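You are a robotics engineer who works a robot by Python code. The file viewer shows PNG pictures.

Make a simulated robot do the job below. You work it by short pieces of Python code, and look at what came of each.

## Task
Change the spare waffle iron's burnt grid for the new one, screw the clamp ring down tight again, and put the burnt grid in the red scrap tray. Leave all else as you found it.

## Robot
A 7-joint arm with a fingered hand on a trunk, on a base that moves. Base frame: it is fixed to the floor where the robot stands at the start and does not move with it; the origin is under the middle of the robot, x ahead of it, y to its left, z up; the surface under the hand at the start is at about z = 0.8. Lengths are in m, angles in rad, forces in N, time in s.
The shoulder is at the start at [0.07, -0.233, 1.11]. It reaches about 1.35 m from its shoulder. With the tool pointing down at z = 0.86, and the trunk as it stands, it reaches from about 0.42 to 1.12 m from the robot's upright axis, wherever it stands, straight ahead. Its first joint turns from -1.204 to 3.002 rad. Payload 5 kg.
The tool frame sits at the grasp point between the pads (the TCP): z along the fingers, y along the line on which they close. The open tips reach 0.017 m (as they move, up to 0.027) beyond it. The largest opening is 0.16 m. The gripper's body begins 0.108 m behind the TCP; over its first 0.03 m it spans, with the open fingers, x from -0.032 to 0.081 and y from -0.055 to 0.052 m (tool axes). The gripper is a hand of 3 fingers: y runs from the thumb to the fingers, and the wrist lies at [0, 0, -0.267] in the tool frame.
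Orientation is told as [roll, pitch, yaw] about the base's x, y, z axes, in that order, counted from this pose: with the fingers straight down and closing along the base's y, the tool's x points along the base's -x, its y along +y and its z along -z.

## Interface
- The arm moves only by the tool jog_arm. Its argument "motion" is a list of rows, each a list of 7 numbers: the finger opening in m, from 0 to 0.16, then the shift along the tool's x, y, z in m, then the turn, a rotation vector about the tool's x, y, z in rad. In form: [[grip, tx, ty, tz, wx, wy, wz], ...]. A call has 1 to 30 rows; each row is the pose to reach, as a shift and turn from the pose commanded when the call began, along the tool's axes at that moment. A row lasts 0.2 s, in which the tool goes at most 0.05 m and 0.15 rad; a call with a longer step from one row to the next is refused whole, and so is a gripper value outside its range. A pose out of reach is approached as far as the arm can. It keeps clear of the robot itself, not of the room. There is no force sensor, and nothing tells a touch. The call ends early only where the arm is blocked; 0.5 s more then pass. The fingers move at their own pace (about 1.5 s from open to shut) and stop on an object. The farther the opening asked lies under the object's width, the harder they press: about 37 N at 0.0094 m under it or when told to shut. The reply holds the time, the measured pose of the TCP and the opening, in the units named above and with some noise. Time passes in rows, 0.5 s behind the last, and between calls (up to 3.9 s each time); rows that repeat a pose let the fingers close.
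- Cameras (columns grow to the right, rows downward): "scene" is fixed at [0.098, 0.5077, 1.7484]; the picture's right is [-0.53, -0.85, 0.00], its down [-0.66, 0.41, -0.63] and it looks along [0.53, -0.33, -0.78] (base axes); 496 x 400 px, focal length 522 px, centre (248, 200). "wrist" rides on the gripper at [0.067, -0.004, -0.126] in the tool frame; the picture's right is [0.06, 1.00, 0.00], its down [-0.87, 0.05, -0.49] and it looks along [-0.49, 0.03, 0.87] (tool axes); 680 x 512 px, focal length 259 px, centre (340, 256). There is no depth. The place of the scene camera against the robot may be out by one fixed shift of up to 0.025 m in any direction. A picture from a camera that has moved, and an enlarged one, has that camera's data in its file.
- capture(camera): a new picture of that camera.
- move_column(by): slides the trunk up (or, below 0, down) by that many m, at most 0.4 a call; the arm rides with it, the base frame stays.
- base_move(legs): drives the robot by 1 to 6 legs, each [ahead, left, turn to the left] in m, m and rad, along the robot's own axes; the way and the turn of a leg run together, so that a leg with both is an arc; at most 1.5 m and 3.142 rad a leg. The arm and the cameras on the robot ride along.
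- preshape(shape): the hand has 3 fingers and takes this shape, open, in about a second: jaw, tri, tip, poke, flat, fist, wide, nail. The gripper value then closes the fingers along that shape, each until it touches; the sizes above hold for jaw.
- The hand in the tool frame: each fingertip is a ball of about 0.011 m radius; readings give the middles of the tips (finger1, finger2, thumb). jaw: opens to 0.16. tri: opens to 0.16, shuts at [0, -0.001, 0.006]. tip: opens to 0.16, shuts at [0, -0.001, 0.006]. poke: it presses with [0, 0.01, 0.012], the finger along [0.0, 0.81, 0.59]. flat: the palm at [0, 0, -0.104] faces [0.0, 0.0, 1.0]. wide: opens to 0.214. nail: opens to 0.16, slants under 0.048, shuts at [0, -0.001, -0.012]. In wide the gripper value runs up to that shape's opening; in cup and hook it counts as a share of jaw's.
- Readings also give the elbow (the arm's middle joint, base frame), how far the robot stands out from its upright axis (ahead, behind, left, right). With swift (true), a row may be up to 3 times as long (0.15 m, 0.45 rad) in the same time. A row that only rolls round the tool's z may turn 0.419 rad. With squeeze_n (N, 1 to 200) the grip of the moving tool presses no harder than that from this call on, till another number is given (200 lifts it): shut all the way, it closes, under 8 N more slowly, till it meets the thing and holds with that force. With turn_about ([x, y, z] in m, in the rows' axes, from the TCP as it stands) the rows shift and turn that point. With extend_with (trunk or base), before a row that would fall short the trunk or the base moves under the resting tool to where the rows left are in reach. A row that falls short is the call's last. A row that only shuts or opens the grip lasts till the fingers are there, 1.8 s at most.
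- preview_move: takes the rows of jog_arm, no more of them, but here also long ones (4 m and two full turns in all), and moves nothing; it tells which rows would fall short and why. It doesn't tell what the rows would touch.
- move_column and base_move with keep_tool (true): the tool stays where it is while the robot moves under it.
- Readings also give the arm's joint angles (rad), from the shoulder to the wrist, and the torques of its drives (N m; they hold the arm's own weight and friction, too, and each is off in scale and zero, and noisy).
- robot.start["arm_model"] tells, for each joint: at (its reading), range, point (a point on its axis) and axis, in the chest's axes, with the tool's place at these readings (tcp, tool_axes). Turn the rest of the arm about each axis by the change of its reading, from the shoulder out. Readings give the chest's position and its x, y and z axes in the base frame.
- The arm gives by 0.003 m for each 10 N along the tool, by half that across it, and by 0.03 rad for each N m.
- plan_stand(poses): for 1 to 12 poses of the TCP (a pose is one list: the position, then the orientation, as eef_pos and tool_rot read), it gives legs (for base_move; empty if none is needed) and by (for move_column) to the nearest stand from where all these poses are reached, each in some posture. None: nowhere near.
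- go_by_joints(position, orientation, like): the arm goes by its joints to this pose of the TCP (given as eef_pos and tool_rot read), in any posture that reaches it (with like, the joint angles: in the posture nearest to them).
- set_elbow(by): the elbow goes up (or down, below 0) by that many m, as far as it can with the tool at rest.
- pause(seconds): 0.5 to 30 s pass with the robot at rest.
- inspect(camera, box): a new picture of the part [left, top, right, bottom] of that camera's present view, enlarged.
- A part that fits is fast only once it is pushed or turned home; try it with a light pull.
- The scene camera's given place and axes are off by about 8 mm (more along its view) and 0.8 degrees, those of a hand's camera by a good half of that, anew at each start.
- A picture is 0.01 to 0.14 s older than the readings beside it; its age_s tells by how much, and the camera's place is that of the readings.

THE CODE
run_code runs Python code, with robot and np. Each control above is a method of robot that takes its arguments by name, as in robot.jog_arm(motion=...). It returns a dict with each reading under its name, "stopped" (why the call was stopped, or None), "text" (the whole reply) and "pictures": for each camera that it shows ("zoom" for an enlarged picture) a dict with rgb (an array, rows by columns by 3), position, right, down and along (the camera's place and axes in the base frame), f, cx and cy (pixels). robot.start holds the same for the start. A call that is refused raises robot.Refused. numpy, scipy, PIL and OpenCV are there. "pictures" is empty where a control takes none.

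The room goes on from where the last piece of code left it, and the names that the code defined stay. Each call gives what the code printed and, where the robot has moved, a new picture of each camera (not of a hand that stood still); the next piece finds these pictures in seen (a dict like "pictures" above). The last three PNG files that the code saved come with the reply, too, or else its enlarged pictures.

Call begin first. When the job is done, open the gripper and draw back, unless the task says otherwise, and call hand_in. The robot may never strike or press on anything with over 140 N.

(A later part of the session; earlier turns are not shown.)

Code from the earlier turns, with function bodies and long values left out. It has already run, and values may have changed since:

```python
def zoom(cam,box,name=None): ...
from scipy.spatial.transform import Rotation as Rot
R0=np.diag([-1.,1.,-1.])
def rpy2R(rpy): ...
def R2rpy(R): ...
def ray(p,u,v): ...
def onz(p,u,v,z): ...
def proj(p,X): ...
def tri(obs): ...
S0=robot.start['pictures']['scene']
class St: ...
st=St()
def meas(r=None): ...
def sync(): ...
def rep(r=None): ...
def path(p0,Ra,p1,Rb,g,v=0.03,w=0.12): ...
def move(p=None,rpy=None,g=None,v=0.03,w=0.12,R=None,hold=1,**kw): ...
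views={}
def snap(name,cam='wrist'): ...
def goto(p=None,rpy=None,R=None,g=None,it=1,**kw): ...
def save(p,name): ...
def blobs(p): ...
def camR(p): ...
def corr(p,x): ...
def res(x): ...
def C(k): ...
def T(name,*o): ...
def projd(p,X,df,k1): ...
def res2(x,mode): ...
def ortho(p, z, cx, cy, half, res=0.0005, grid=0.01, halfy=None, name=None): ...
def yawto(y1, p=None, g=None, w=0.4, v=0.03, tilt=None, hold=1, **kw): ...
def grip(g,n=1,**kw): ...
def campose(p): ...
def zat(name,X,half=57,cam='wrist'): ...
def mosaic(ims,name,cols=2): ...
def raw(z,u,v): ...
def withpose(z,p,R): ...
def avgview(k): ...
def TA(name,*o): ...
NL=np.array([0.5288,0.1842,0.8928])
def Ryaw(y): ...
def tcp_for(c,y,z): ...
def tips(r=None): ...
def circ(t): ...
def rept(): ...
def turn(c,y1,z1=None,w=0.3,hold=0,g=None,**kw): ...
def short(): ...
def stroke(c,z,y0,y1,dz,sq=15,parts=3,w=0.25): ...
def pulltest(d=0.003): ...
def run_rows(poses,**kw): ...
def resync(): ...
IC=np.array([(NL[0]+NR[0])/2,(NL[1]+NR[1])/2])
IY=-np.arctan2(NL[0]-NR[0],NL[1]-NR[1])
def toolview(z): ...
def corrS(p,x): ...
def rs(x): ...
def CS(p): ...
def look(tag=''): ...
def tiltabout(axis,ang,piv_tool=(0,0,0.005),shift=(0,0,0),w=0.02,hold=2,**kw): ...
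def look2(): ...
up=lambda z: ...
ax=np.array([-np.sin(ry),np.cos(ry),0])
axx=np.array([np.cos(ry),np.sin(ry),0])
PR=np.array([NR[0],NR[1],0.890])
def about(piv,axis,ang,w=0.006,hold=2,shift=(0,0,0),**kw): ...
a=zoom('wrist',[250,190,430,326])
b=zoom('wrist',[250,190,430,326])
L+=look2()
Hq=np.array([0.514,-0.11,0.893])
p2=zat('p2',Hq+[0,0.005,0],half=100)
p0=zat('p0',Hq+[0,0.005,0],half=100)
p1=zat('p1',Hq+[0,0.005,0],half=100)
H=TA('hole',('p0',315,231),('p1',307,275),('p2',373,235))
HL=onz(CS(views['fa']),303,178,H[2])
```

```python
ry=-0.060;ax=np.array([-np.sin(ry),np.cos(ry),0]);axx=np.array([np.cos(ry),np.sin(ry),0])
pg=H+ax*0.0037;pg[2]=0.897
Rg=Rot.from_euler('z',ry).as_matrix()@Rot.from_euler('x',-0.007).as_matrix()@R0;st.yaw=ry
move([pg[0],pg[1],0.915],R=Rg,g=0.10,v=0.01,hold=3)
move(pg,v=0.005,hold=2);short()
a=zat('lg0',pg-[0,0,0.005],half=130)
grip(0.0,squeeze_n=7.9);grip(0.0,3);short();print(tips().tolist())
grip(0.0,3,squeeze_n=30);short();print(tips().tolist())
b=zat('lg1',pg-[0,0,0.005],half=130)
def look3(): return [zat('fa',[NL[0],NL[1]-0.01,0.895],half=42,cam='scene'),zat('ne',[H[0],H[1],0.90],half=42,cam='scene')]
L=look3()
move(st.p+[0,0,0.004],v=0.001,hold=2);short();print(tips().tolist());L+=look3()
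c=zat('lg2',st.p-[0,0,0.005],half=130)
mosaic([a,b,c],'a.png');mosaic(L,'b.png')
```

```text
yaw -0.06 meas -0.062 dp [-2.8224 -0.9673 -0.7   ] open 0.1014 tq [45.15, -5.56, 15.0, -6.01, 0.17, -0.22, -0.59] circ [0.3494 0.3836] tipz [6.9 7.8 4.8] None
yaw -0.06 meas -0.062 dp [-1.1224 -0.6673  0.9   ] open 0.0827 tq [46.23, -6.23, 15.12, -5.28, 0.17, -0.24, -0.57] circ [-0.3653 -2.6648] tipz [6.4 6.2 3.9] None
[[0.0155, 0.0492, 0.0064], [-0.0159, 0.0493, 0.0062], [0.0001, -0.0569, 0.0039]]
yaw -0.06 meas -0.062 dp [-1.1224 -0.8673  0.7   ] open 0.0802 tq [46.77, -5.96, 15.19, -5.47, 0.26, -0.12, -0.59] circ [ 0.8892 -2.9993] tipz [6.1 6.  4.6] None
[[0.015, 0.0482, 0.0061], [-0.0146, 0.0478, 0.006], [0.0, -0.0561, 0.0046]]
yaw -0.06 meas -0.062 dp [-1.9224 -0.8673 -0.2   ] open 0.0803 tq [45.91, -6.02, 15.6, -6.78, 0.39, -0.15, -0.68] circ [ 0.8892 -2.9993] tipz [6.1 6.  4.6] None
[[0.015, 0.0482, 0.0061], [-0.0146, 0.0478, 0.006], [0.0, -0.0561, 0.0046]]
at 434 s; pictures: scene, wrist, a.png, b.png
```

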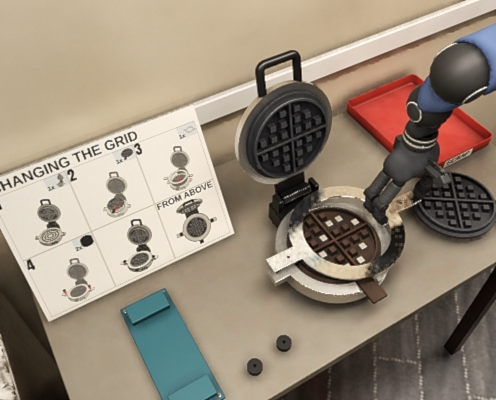

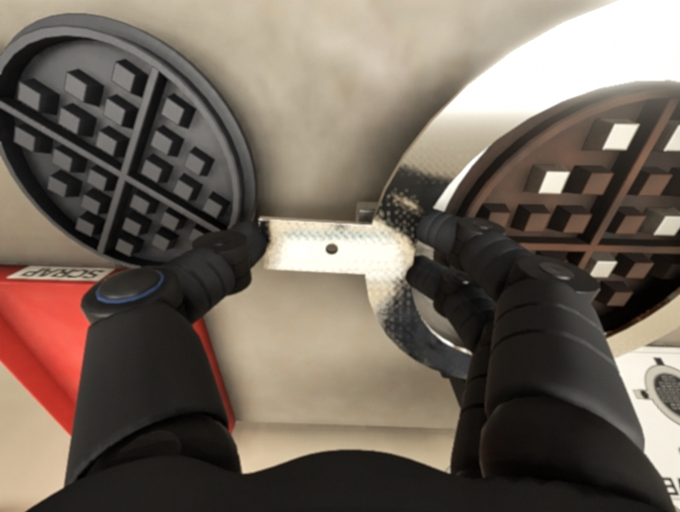

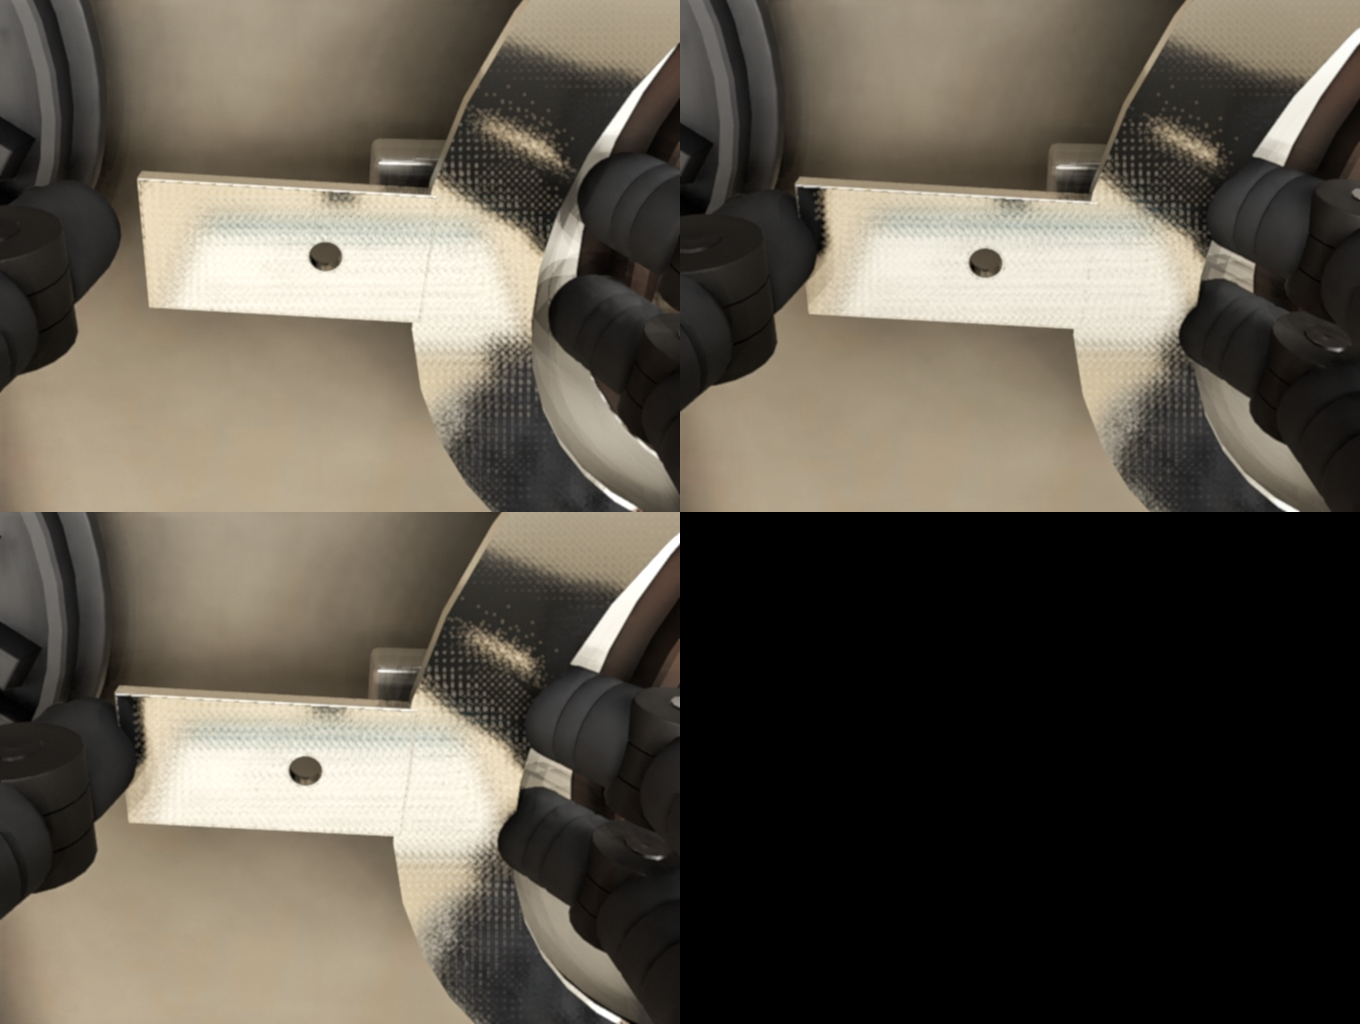

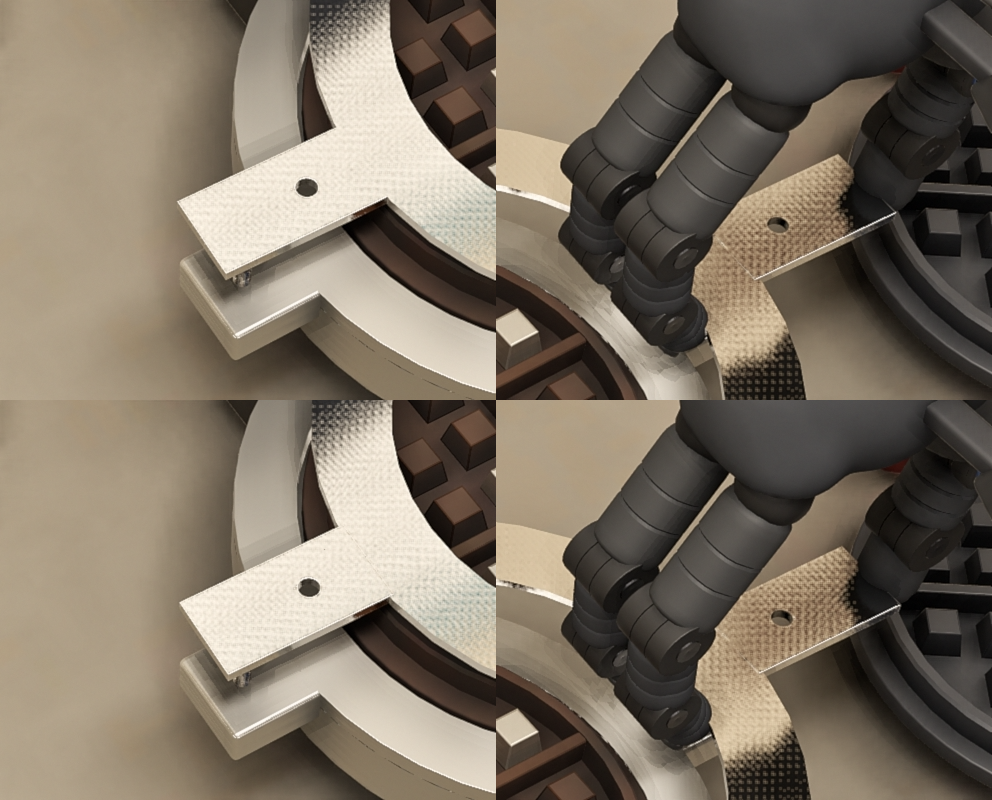

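```python
L=[];Wz=[]
BOX2=[240,185,460,351]
Wz.append(zoom('wrist',BOX2))
for i in range(3):
    tiltabout(axx,0.015,w=0.005);short();print(tips().tolist(),st.last['tool_rot'],R2rpy(st.R))
    L.append(zat('fa',[NL[0],NL[1]-0.01,0.895],half=42,cam='scene'));Wz.append(zoom('wrist',BOX2))
mosaic(Wz,'a.png');mosaic(L,'b.png',cols=3)
```

```text
yaw -0.06 meas -0.060 dp [-1.3179  0.9075  1.5   ] open 0.0803 tq [46.67, -5.36, 16.37, -5.95, 0.52, -0.28, -0.57] circ [ 0.8892 -2.9993] tipz [6.1 6.  4.6] None
[[0.015, 0.0482, 0.0061], [-0.0146, 0.0478, 0.006], [0.0, -0.0561, 0.0046]] [0.005, -0.001, -0.06] [ 0.008  0.    -0.06 ]
yaw -0.06 meas -0.061 dp [-1.9134  0.3824 -0.1988] open 0.0803 tq [47.04, -5.31, 16.1, -5.75, 0.7, -0.25, -0.62] circ [ 0.8892 -2.9993] tipz [6.1 6.  4.6] None
[[0.015, 0.0482, 0.0061], [-0.0146, 0.0478, 0.006], [0.0, -0.0561, 0.0046]] [0.014, 0.0, -0.061] [ 0.023  0.    -0.06 ]
yaw -0.06 meas -0.062 dp [-0.3089 -1.3428  0.7035] open 0.0803 tq [46.07, -6.29, 15.54, -5.55, 0.59, -0.22, -0.65] circ [ 0.8892 -2.9993] tipz [6.1 6.  4.6] None
[[0.015, 0.0482, 0.0061], [-0.0146, 0.0478, 0.006], [0.0, -0.0561, 0.0046]] [0.024, -0.001, -0.062] [ 0.038  0.    -0.06 ]
at 437 s; pictures: scene, wrist, a.png, b.png
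```

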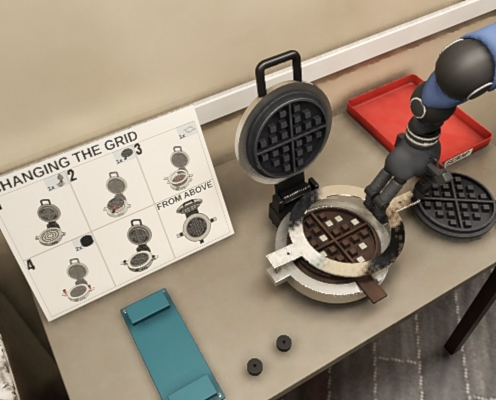

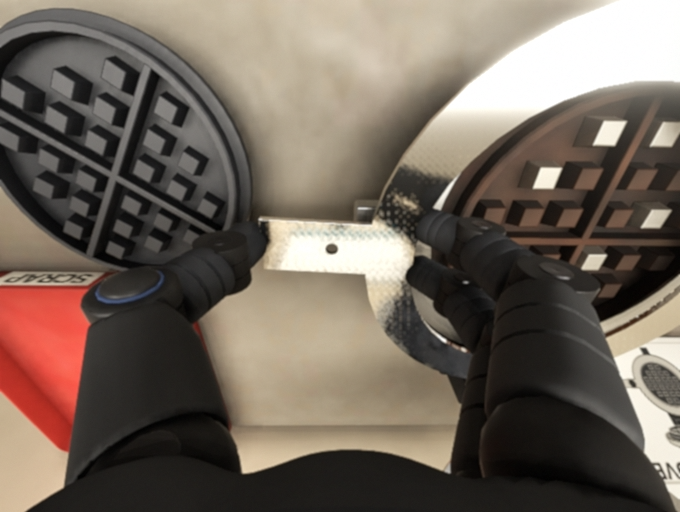

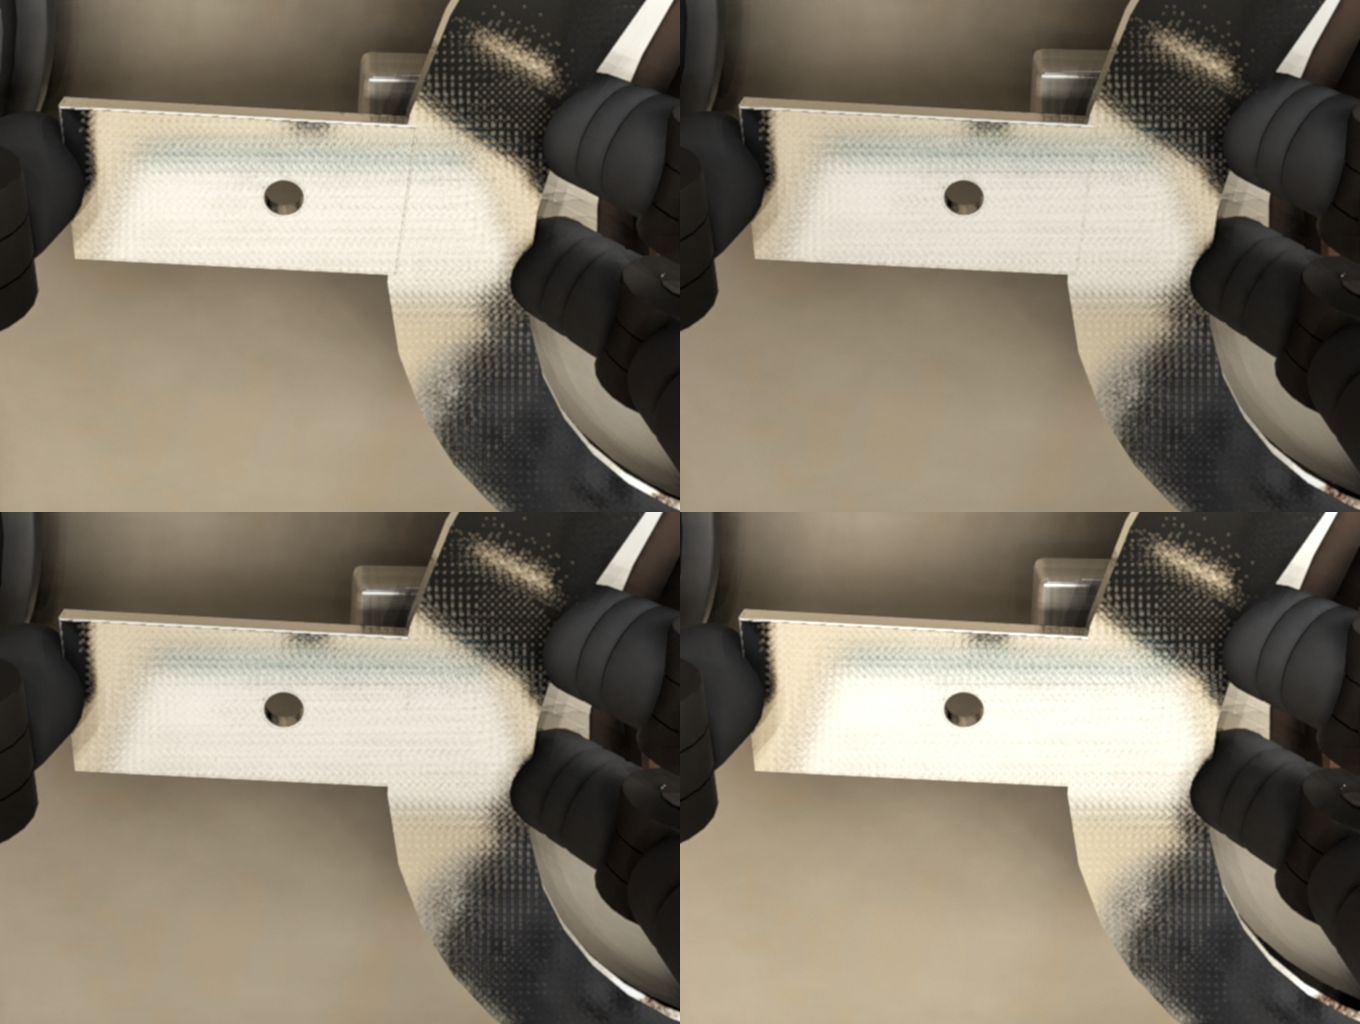

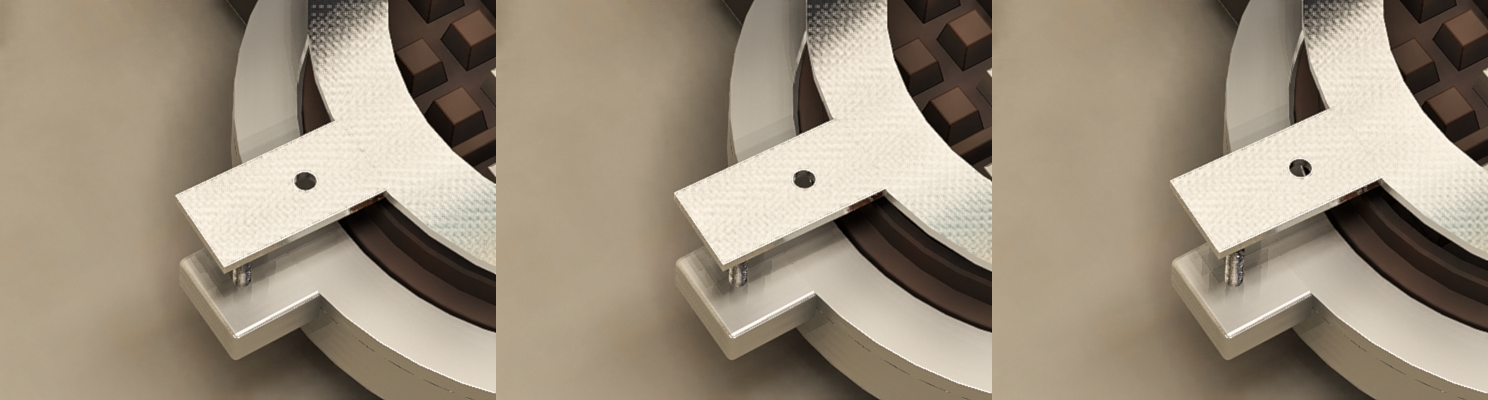

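```python
def Rring(yaw,roll): return Rot.from_euler('z',yaw).as_matrix()@Rot.from_euler('x',roll).as_matrix()@R0
def smooth(p1,R1=None,v=0.012,w=0.05,hold=1):
    p1=np.array(p1,float);R1=st.R if R1 is None else R1
    rv=Rot.from_matrix(st.R.T@R1).as_rotvec()
    n=int(max(2,np.ceil(1.5*np.linalg.norm(p1-st.p)/v),np.ceil(1.5*np.linalg.norm(rv)/w)))
    t=np.arange(1,n+1)/n;s_=3*t**2-2*t**3
    ps=[(st.g,st.p+(p1-st.p)*k,st.R@Rot.from_rotvec(rv*k).as_matrix()) for k in s_]
    # keep calls at 30 rows
    return run_rows(ps+[ps[-1]]*hold)
smooth(st.p+[-0.0,0,0.025],Rring(ry,0.012),v=0.006)
a=zoom('wrist',BOX2)
RC=np.array([0.523,0.428]);yr=-0.03;axr=np.array([-np.sin(yr),np.cos(yr)])
pr=RC-axr*0.129
smooth([0.505,pr[1],0.928],Rring(yr,0.012),v=0.022);short()
b=zoom('wrist',BOX2);s1=zoom('scene',[60,230,300,400])
smooth([pr[0],pr[1],0.845],Rring(yr,0.006),v=0.01,hold=2);short()
c=zoom('wrist',BOX2);s2=zoom('scene',[60,230,300,400])
mosaic([a,b,c],'a.png');mosaic([s1,s2],'b.png')
```

```text
yaw -0.06 meas -0.038 dp [-0.8   -0.558 -0.1  ] open 0.0802 tq [49.09, 13.29, 15.7, -8.39, 0.65, -0.32, -0.6] circ [ 0.8892 -2.9993] tipz [6.1 6.  4.6] None
yaw -0.06 meas -0.028 dp [ 0.0694 -1.358  -0.4   ] open 0.0802 tq [51.2, 11.18, 16.26, -7.6, 0.48, -0.21, -0.63] circ [ 0.8892 -2.9993] tipz [6.1 6.  4.6] None
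at 449 s; pictures: scene, wrist, a.png, b.png
```

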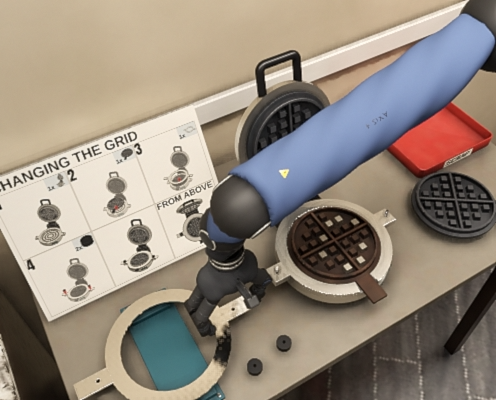

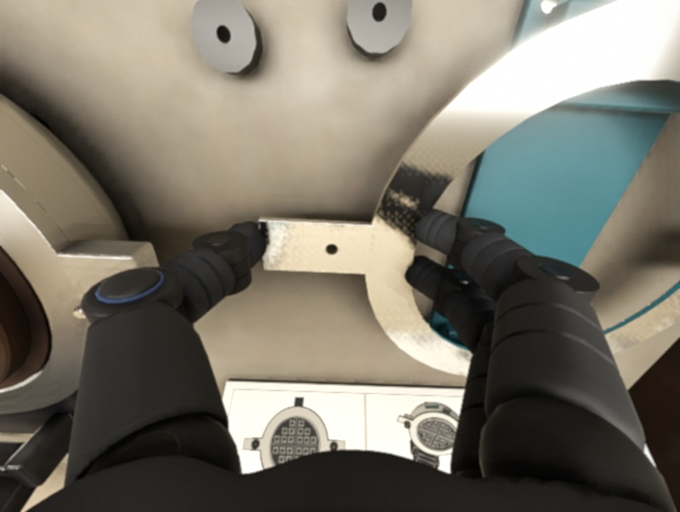

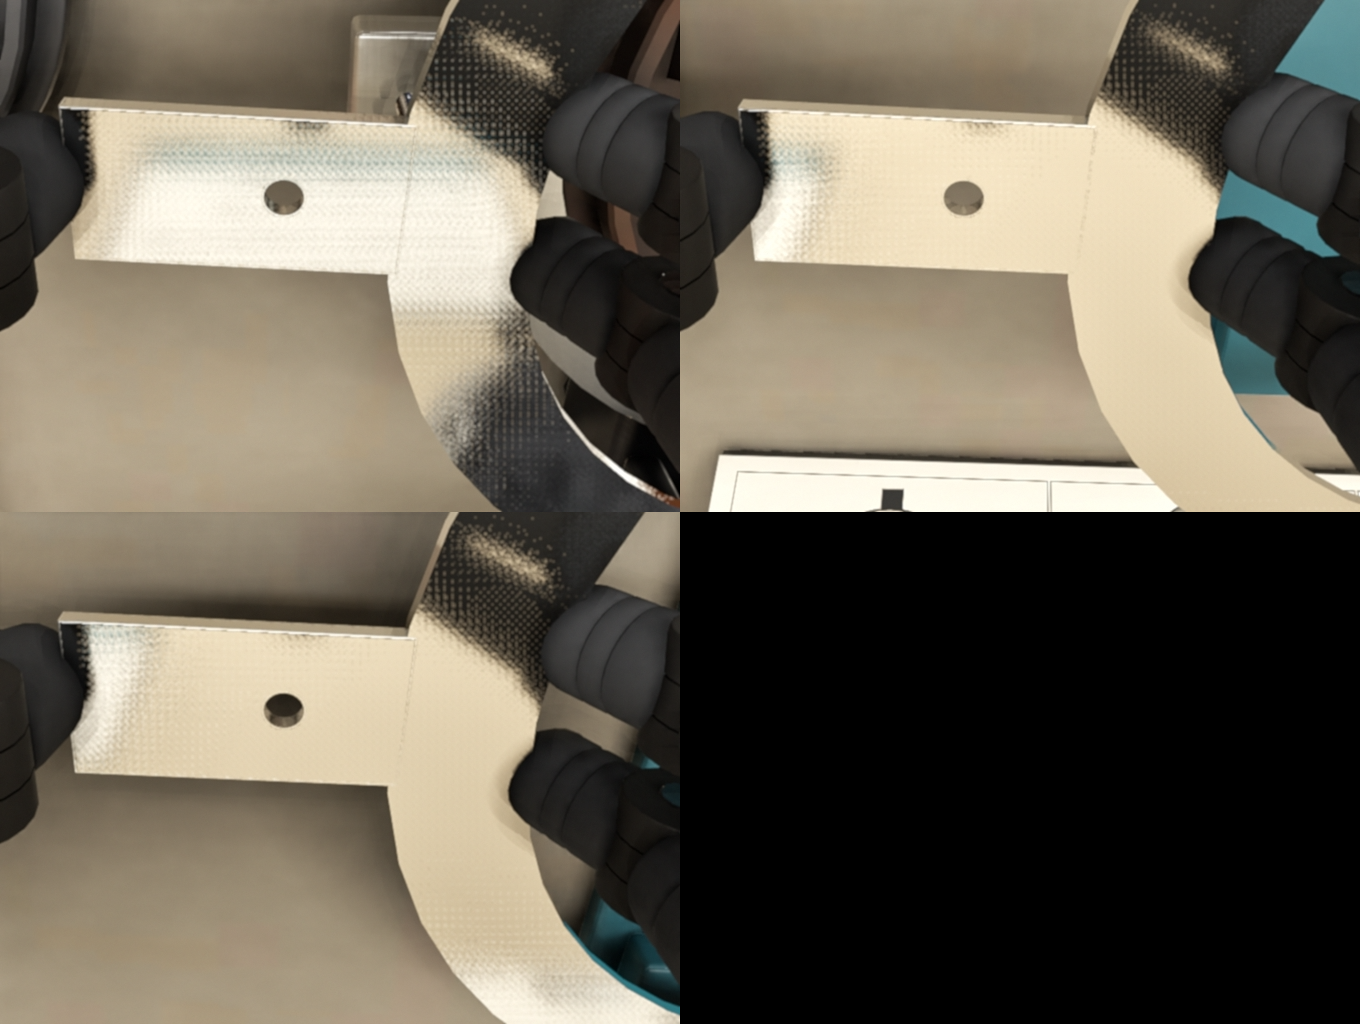

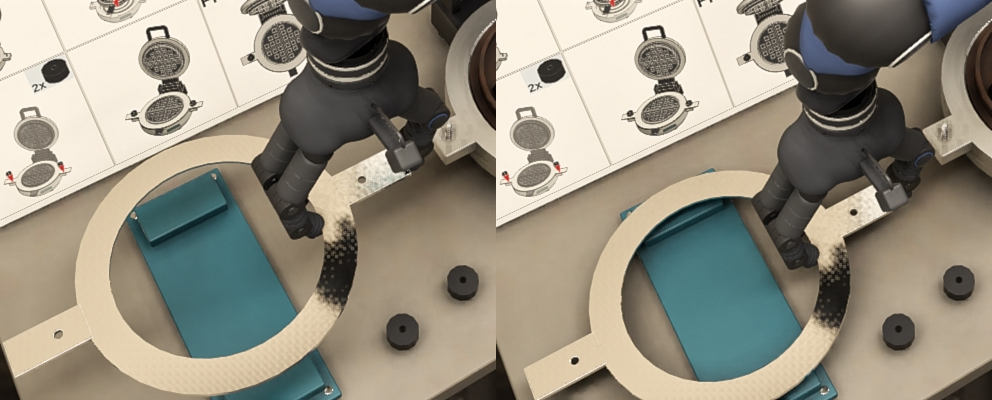

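```python
pr=pr+axr*0.011
smooth([pr[0],pr[1],0.836],v=0.005,hold=2);short()
for z in np.arange(0.833,0.822,-0.001):
    move([pr[0],pr[1],z],hold=1);print('%.4f'%z,st.last['tool_rot'],end=' ');short()
    if st.last['tool_rot'][0]>0.005 or st.last['joint torques'][4]<0.15: break
save(zoom('wrist',BOX2),'a.png');save(zoom('scene',[60,230,300,400]),'b.png')
```

```text
yaw -0.06 meas -0.028 dp [-0.3605 -0.5531  0.7   ] open 0.0802 tq [50.99, 12.28, 16.18, -7.15, 0.66, -0.34, -0.54] circ [ 0.8892 -2.9993] tipz [6.1 6.  4.6] None
0.8330 [0.009, -0.002, -0.028] yaw -0.06 meas -0.028 dp [-0.8605 -0.7531 -0.3   ] open 0.0802 tq [51.56, 11.54, 16.32, -7.7, 0.63, -0.33, -0.63] circ [ 0.8892 -2.9993] tipz [6.1 6.  4.6] None
at 451 s; pictures: scene, wrist, a.png, b.png
```

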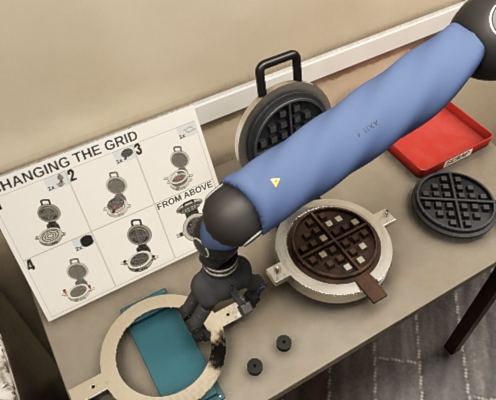

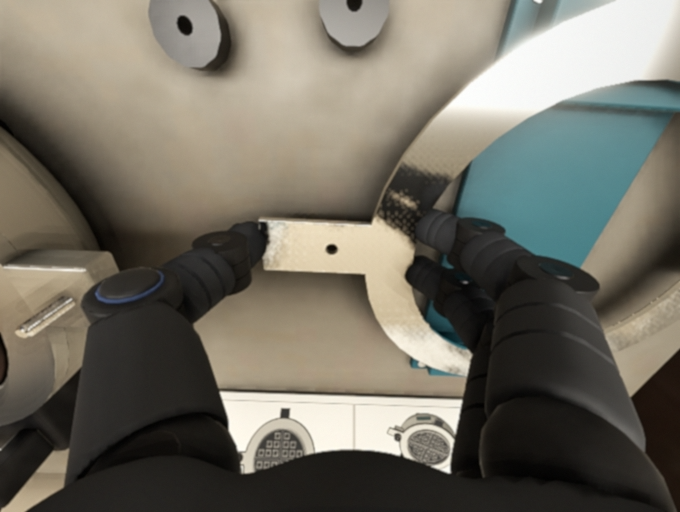

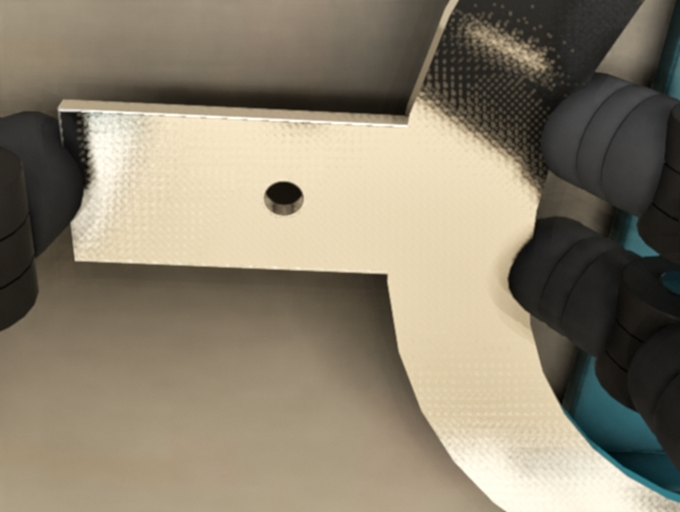

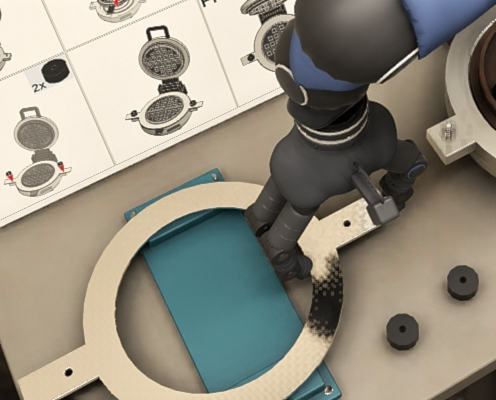

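```python
move(R=Rring(yr,-0.002),hold=1)
for z in np.arange(0.832,0.822,-0.001):
    move([pr[0],pr[1],z],hold=1);print('%.4f'%z,st.last['tool_rot'],end=' ');short()
    if st.last['joint torques'][4]<0.25: break
save(zoom('wrist',BOX2),'a.png');save(zoom('scene',[60,230,300,400]),'b.png')
```

```text
0.8320 [0.002, -0.003, -0.028] yaw -0.06 meas -0.028 dp [-0.5605  0.1469 -0.3   ] open 0.0802 tq [50.53, 11.61, 15.94, -7.24, 0.65, -0.36, -0.58] circ [ 0.8892 -2.9993] tipz [6.1 6.  4.6] None
0.8310 [0.002, -0.003, -0.028] yaw -0.06 meas -0.028 dp [ 0.0395 -0.6531 -0.2   ] open 0.0802 tq [49.82, 11.88, 15.16, -7.21, 0.55, -0.26, -0.62] circ [ 0.8892 -2.9993] tipz [6.1 6.  4.6] None
0.8300 [0.002, -0.003, -0.028] yaw -0.06 meas -0.028 dp [-1.2605 -0.5531  0.2   ] open 0.0802 tq [50.49, 11.68, 16.23, -6.6, 0.56, -0.26, -0.62] circ [ 0.8892 -2.9993] tipz [6.1 6.  4.6] None
0.8290 [-0.002, -0.003, -0.028] yaw -0.06 meas -0.028 dp [-0.4605 -0.9531  0.6   ] open 0.0801 tq [49.26, 12.35, 15.43, -6.35, 0.39, -0.22, -0.64] circ [ 0.8892 -2.9993] tipz [6.1 6.  4.6] None
0.8280 [-0.002, -0.003, -0.028] yaw -0.06 meas -0.028 dp [-0.0605 -0.1531  2.    ] open 0.0801 tq [50.06, 11.59, 15.71, -6.58, 0.53, -0.34, -0.59] circ [-0.9451 -3.257 ] tipz [5.5 6.  4.6] None
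0.8270 [0.0, -0.003, -0.028] yaw -0.06 meas -0.028 dp [ 0.4395 -0.2531  0.1   ] open 0.0801 tq [49.57, 11.67, 15.28, -6.61, 0.42, -0.16, -0.57] circ [ 0.8115 -3.514 ] tipz [5.5 5.5 4.6] None
0.8260 [0.0, -0.003, -0.028] yaw -0.06 meas -0.028 dp [ 0.0395 -0.9531  1.6   ] open 0.08 tq [49.48, 11.21, 15.3, -6.34, 0.69, -0.4, -0.6] circ [ 0.8115 -3.514 ] tipz [5.5 5.5 4.6] None
0.8250 [0.002, -0.003, -0.028] yaw -0.06 meas -0.028 dp [-1.8605 -1.7531  1.1   ] open 0.0798 tq [49.16, 10.93, 14.75, -7.02, 0.16, 0.03, -0.66] circ [ 0.8115 -3.514 ] tipz [5.5 5.5 4.6] None
at 456 s; pictures: scene, wrist, a.png, b.png
```

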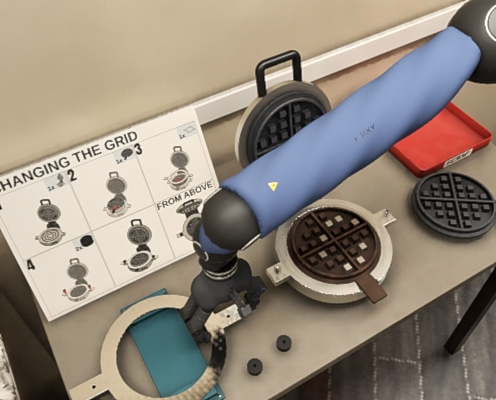

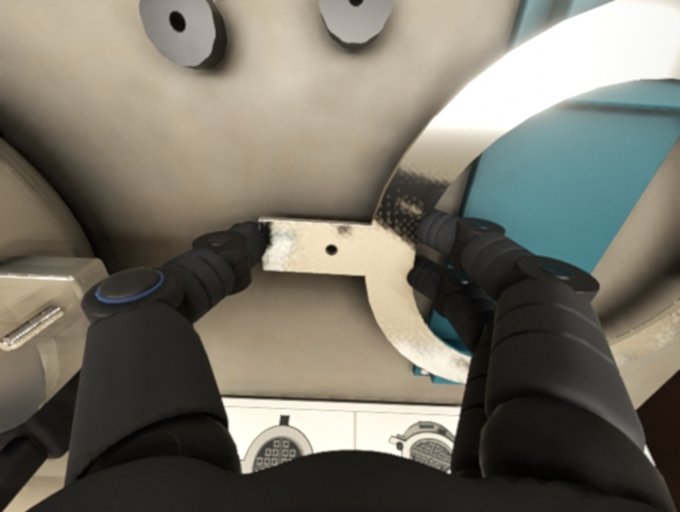

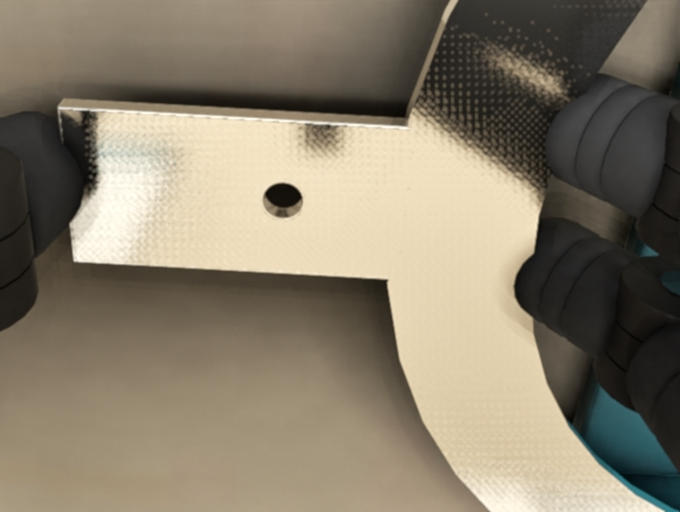

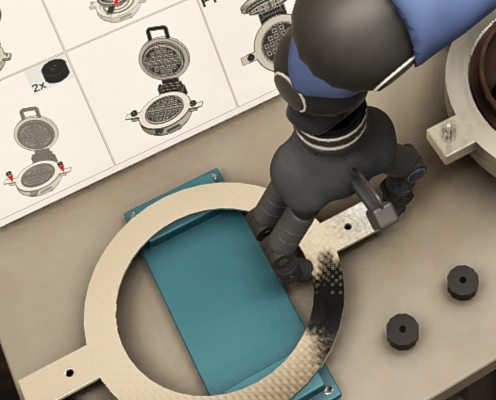

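```python
move([pr[0],pr[1],0.828],hold=1)
grip(0.098);grip(0.098,1)
REST_GRIP=(st.p.copy(),st.R.copy());views['rest_grip']=dict(zoom('wrist',BOX2));a=views['rest_grip']
move(st.p+[0,0,0.12],v=0.012)
st.last=robot.preshape(shape='wide');st.g=0.214
move([0.50,IC[1],0.99],R=Ryaw(IY));st.yaw=IY
move([IC[0],IC[1],0.96],hold=3)
z=zat('top1',[IC[0]-0.02,IC[1],0.88],half=260);snap('v14')
ortho(avgview('top1'),0.870,IC[0]-0.015,IC[1],0.145,res=0.0003,grid=0.02,halfy=0.16,name='a.png')
save(a,'b.png');save(zoom('scene',[255,190,410,315]),'c.png')
```

```text
at 466 s; pictures: scene, wrist, a.png, b.png, c.png
```

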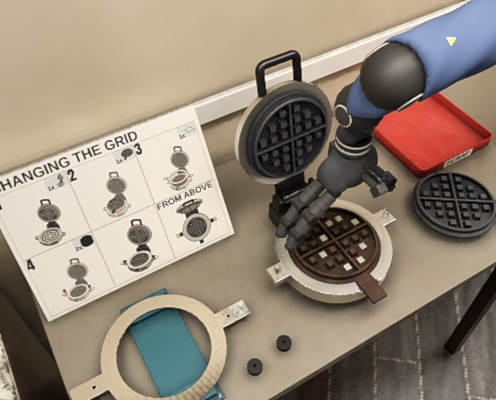

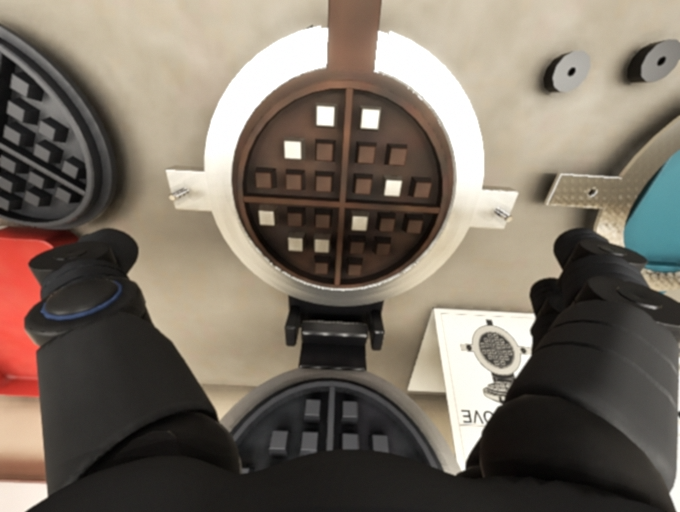

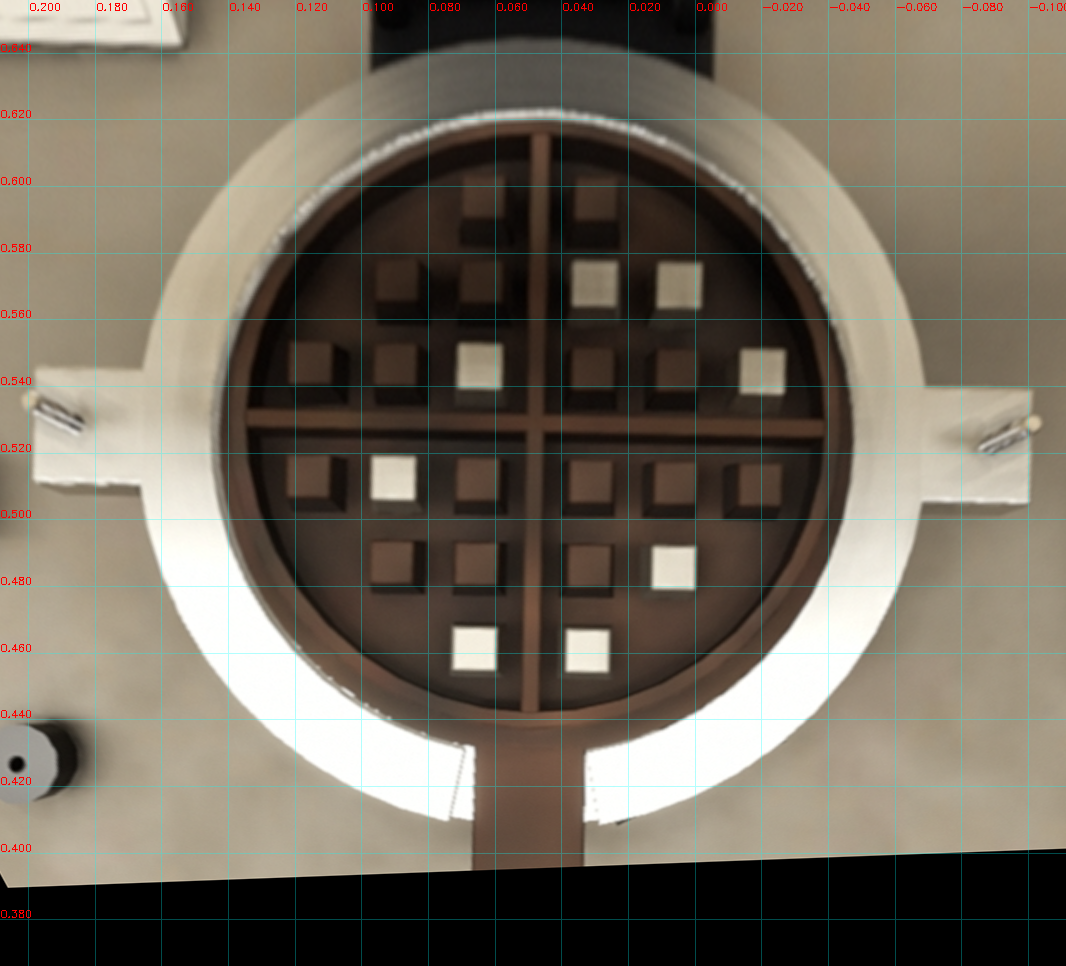

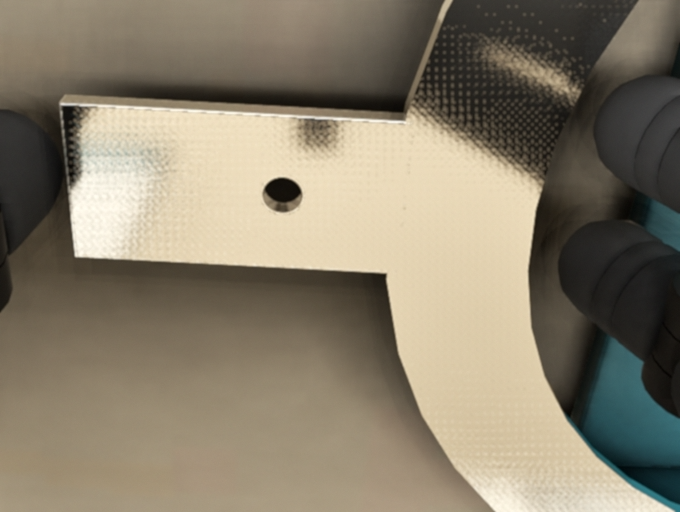

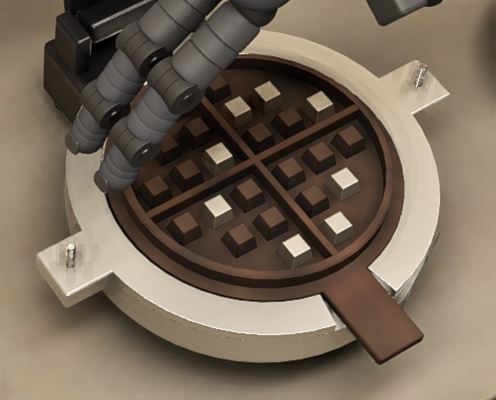

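```python
move([0.56,-0.20,1.0],hold=3);snap('v15')
move([0.58,-0.36,1.0],hold=3);snap('v16')
ortho(C('v15'),0.803,0.66,-0.22,0.26,res=0.0006,grid=0.05,halfy=0.3,name='a.png')
ortho(C('v16'),0.825,0.70,-0.36,0.2,res=0.0005,grid=0.02,halfy=0.2,name='b.png')
for n,uv in dict(lb=(347,103),lf=(420,175),rf=(492,140),rb=(413,75)).items(): print(n,onz(CS(S0),*uv,0.828))
```

```text
lb [ 0.8971 -0.2865  0.828 ]
lf [ 0.5968 -0.2682  0.828 ]
rf [ 0.5897 -0.5035  0.828 ]
rb [ 0.8938 -0.5208  0.828 ]
at 471 s; pictures: scene, wrist, a.png, b.png
```

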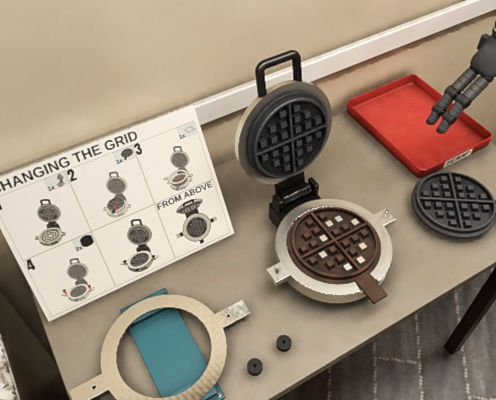

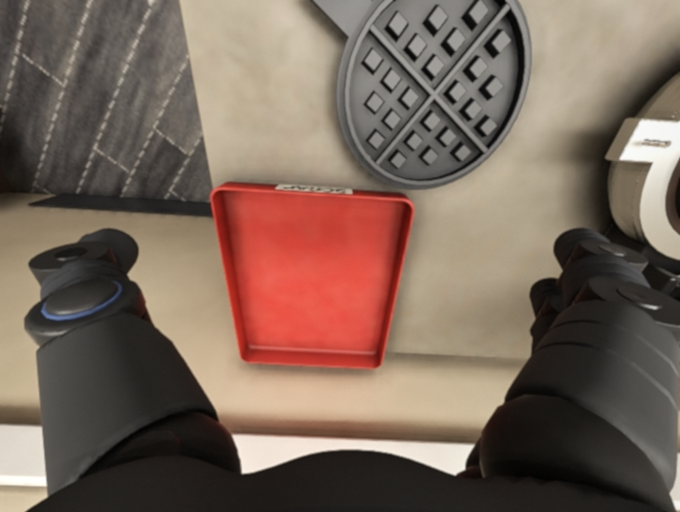

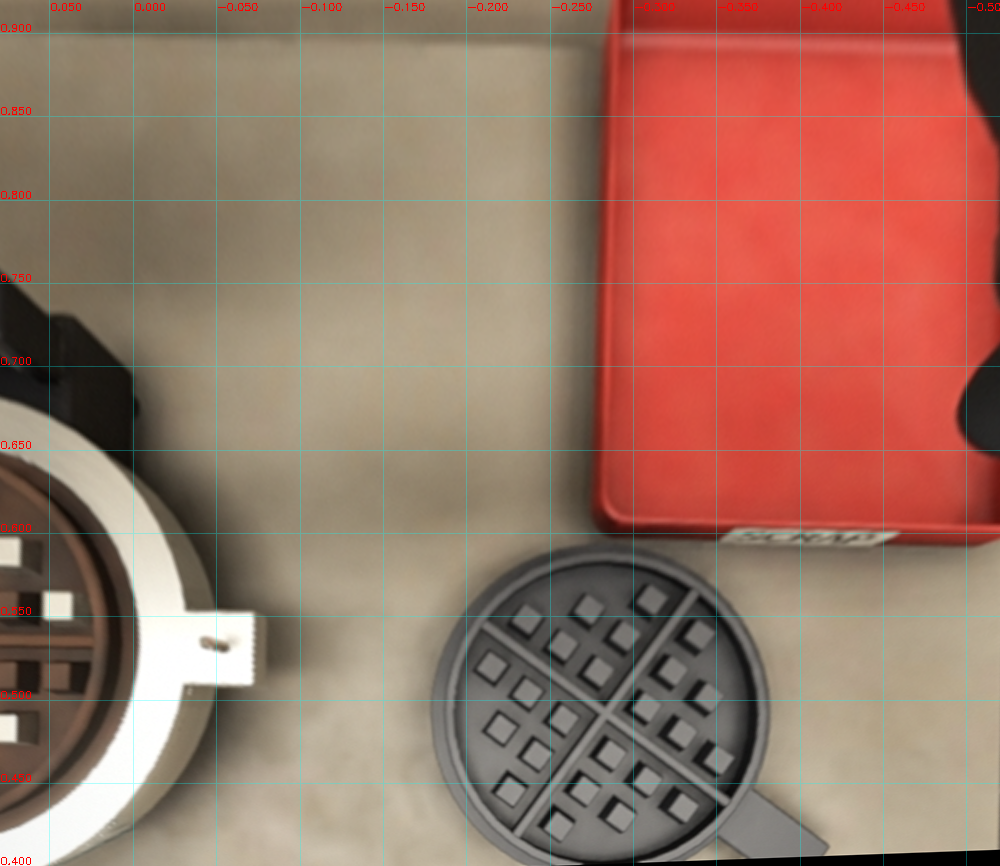

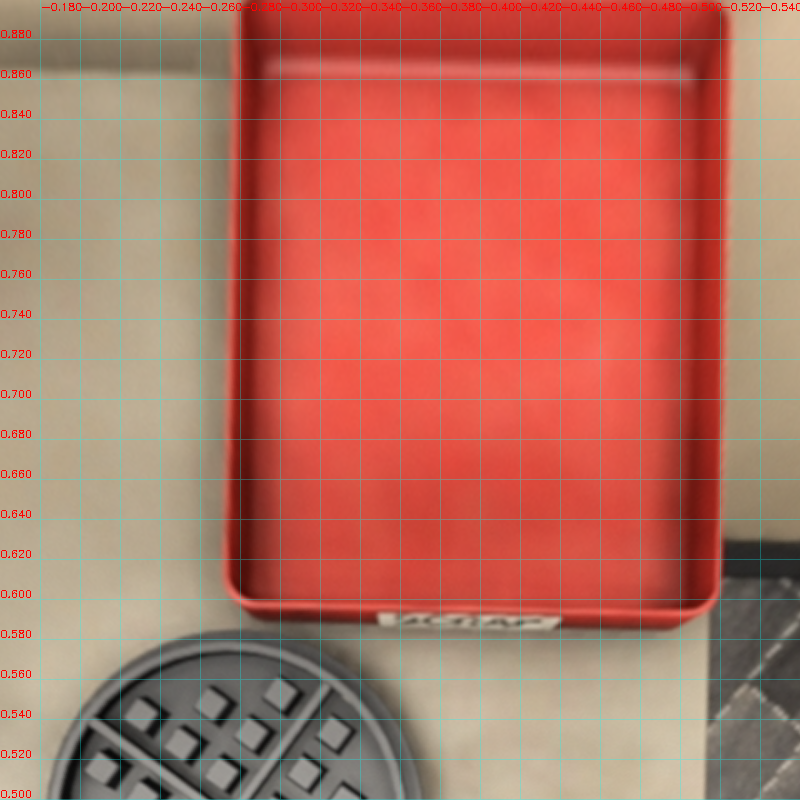

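```python
move([IC[0],IC[1],0.96]);grip(0.184)
GC=IC+np.array([0,0.0003])
move([GC[0],GC[1],0.892],v=0.012,hold=2);short()
move([GC[0],GC[1],0.8852],v=0.003,hold=2);short()
grip(0.10,squeeze_n=7.9);grip(0.10,3);short();print(tips().tolist())
grip(0.10,3,squeeze_n=32);short();print(tips().tolist())
s0=zoom('scene',[255,190,410,315]);w0=zoom('wrist',[150,30,550,331])
for dz in [0.002,0.002,0.002]:
    move(st.p+[0,0,dz],v=0.001,hold=1);short()
s1=zoom('scene',[255,190,410,315]);w1=zoom('wrist',[150,30,550,331])
mosaic([s0,s1],'a.png');mosaic([w0,w1],'b.png')
```

```text
yaw -0.02 meas -0.019 dp [-1.5  -1.25  0.3 ] open 0.1837 tq [47.67, 2.03, 14.23, -6.45, 0.38, -0.24, -0.66] circ [-3.4933 -0.2657] tipz [-1.3 -1.2 -3.2] None
yaw -0.02 meas -0.019 dp [-0.6  -2.85  1.1 ] open 0.1837 tq [48.0, 1.82, 14.71, -5.68, 0.38, -0.23, -0.76] circ [-3.4933 -0.2657] tipz [-1.3 -1.2 -3.2] None
yaw -0.02 meas -0.019 dp [-0.4  -0.75  1.4 ] open 0.1666 tq [46.76, 1.18, 14.03, -5.95, 0.34, -0.17, -0.67] circ [ 1.6056 -0.4743] tipz [4.9 3.8 2.9] None
[[0.015, 0.0928, 0.0049], [-0.0149, 0.0923, 0.0038], [0.0006, -0.0947, 0.0029]]
yaw -0.02 meas -0.019 dp [-0.8  -0.25  2.6 ] open 0.1597 tq [44.07, 1.18, 12.03, -4.72, 0.21, -0.32, -0.7] circ [-3.2473 -0.3178] tipz [6.8 5.1 4.2] None
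[[0.0151, 0.0912, 0.0068], [-0.0156, 0.0922, 0.0051], [0.0, -0.0936, 0.0042]]
yaw -0.02 meas -0.019 dp [-0.9  -0.55  0.8 ] open 0.1611 tq [45.95, 0.0, 13.92, -4.2, 0.47, 0.33, -0.65] circ [-3.2473 -0.3178] tipz [6.8 5.1 4.2] None
yaw -0.02 meas -0.022 dp [-0.6   1.15  9.5 ] open 0.1573 tq [36.7, 2.1, 3.06, -1.4, -1.81, -0.2, -0.69] circ [1.2728 3.4116] tipz [7.  6.4 9.2] None
yaw -0.02 meas -0.019 dp [-1.6  -0.35  5.1 ] open 0.1554 tq [42.37, 2.1, 10.55, -4.36, -0.2, -0.39, -0.57] circ [-3.4724  0.9035] tipz [6.  6.5 4.8] None
at 484 s; pictures: scene, wrist, a.png, b.png
```

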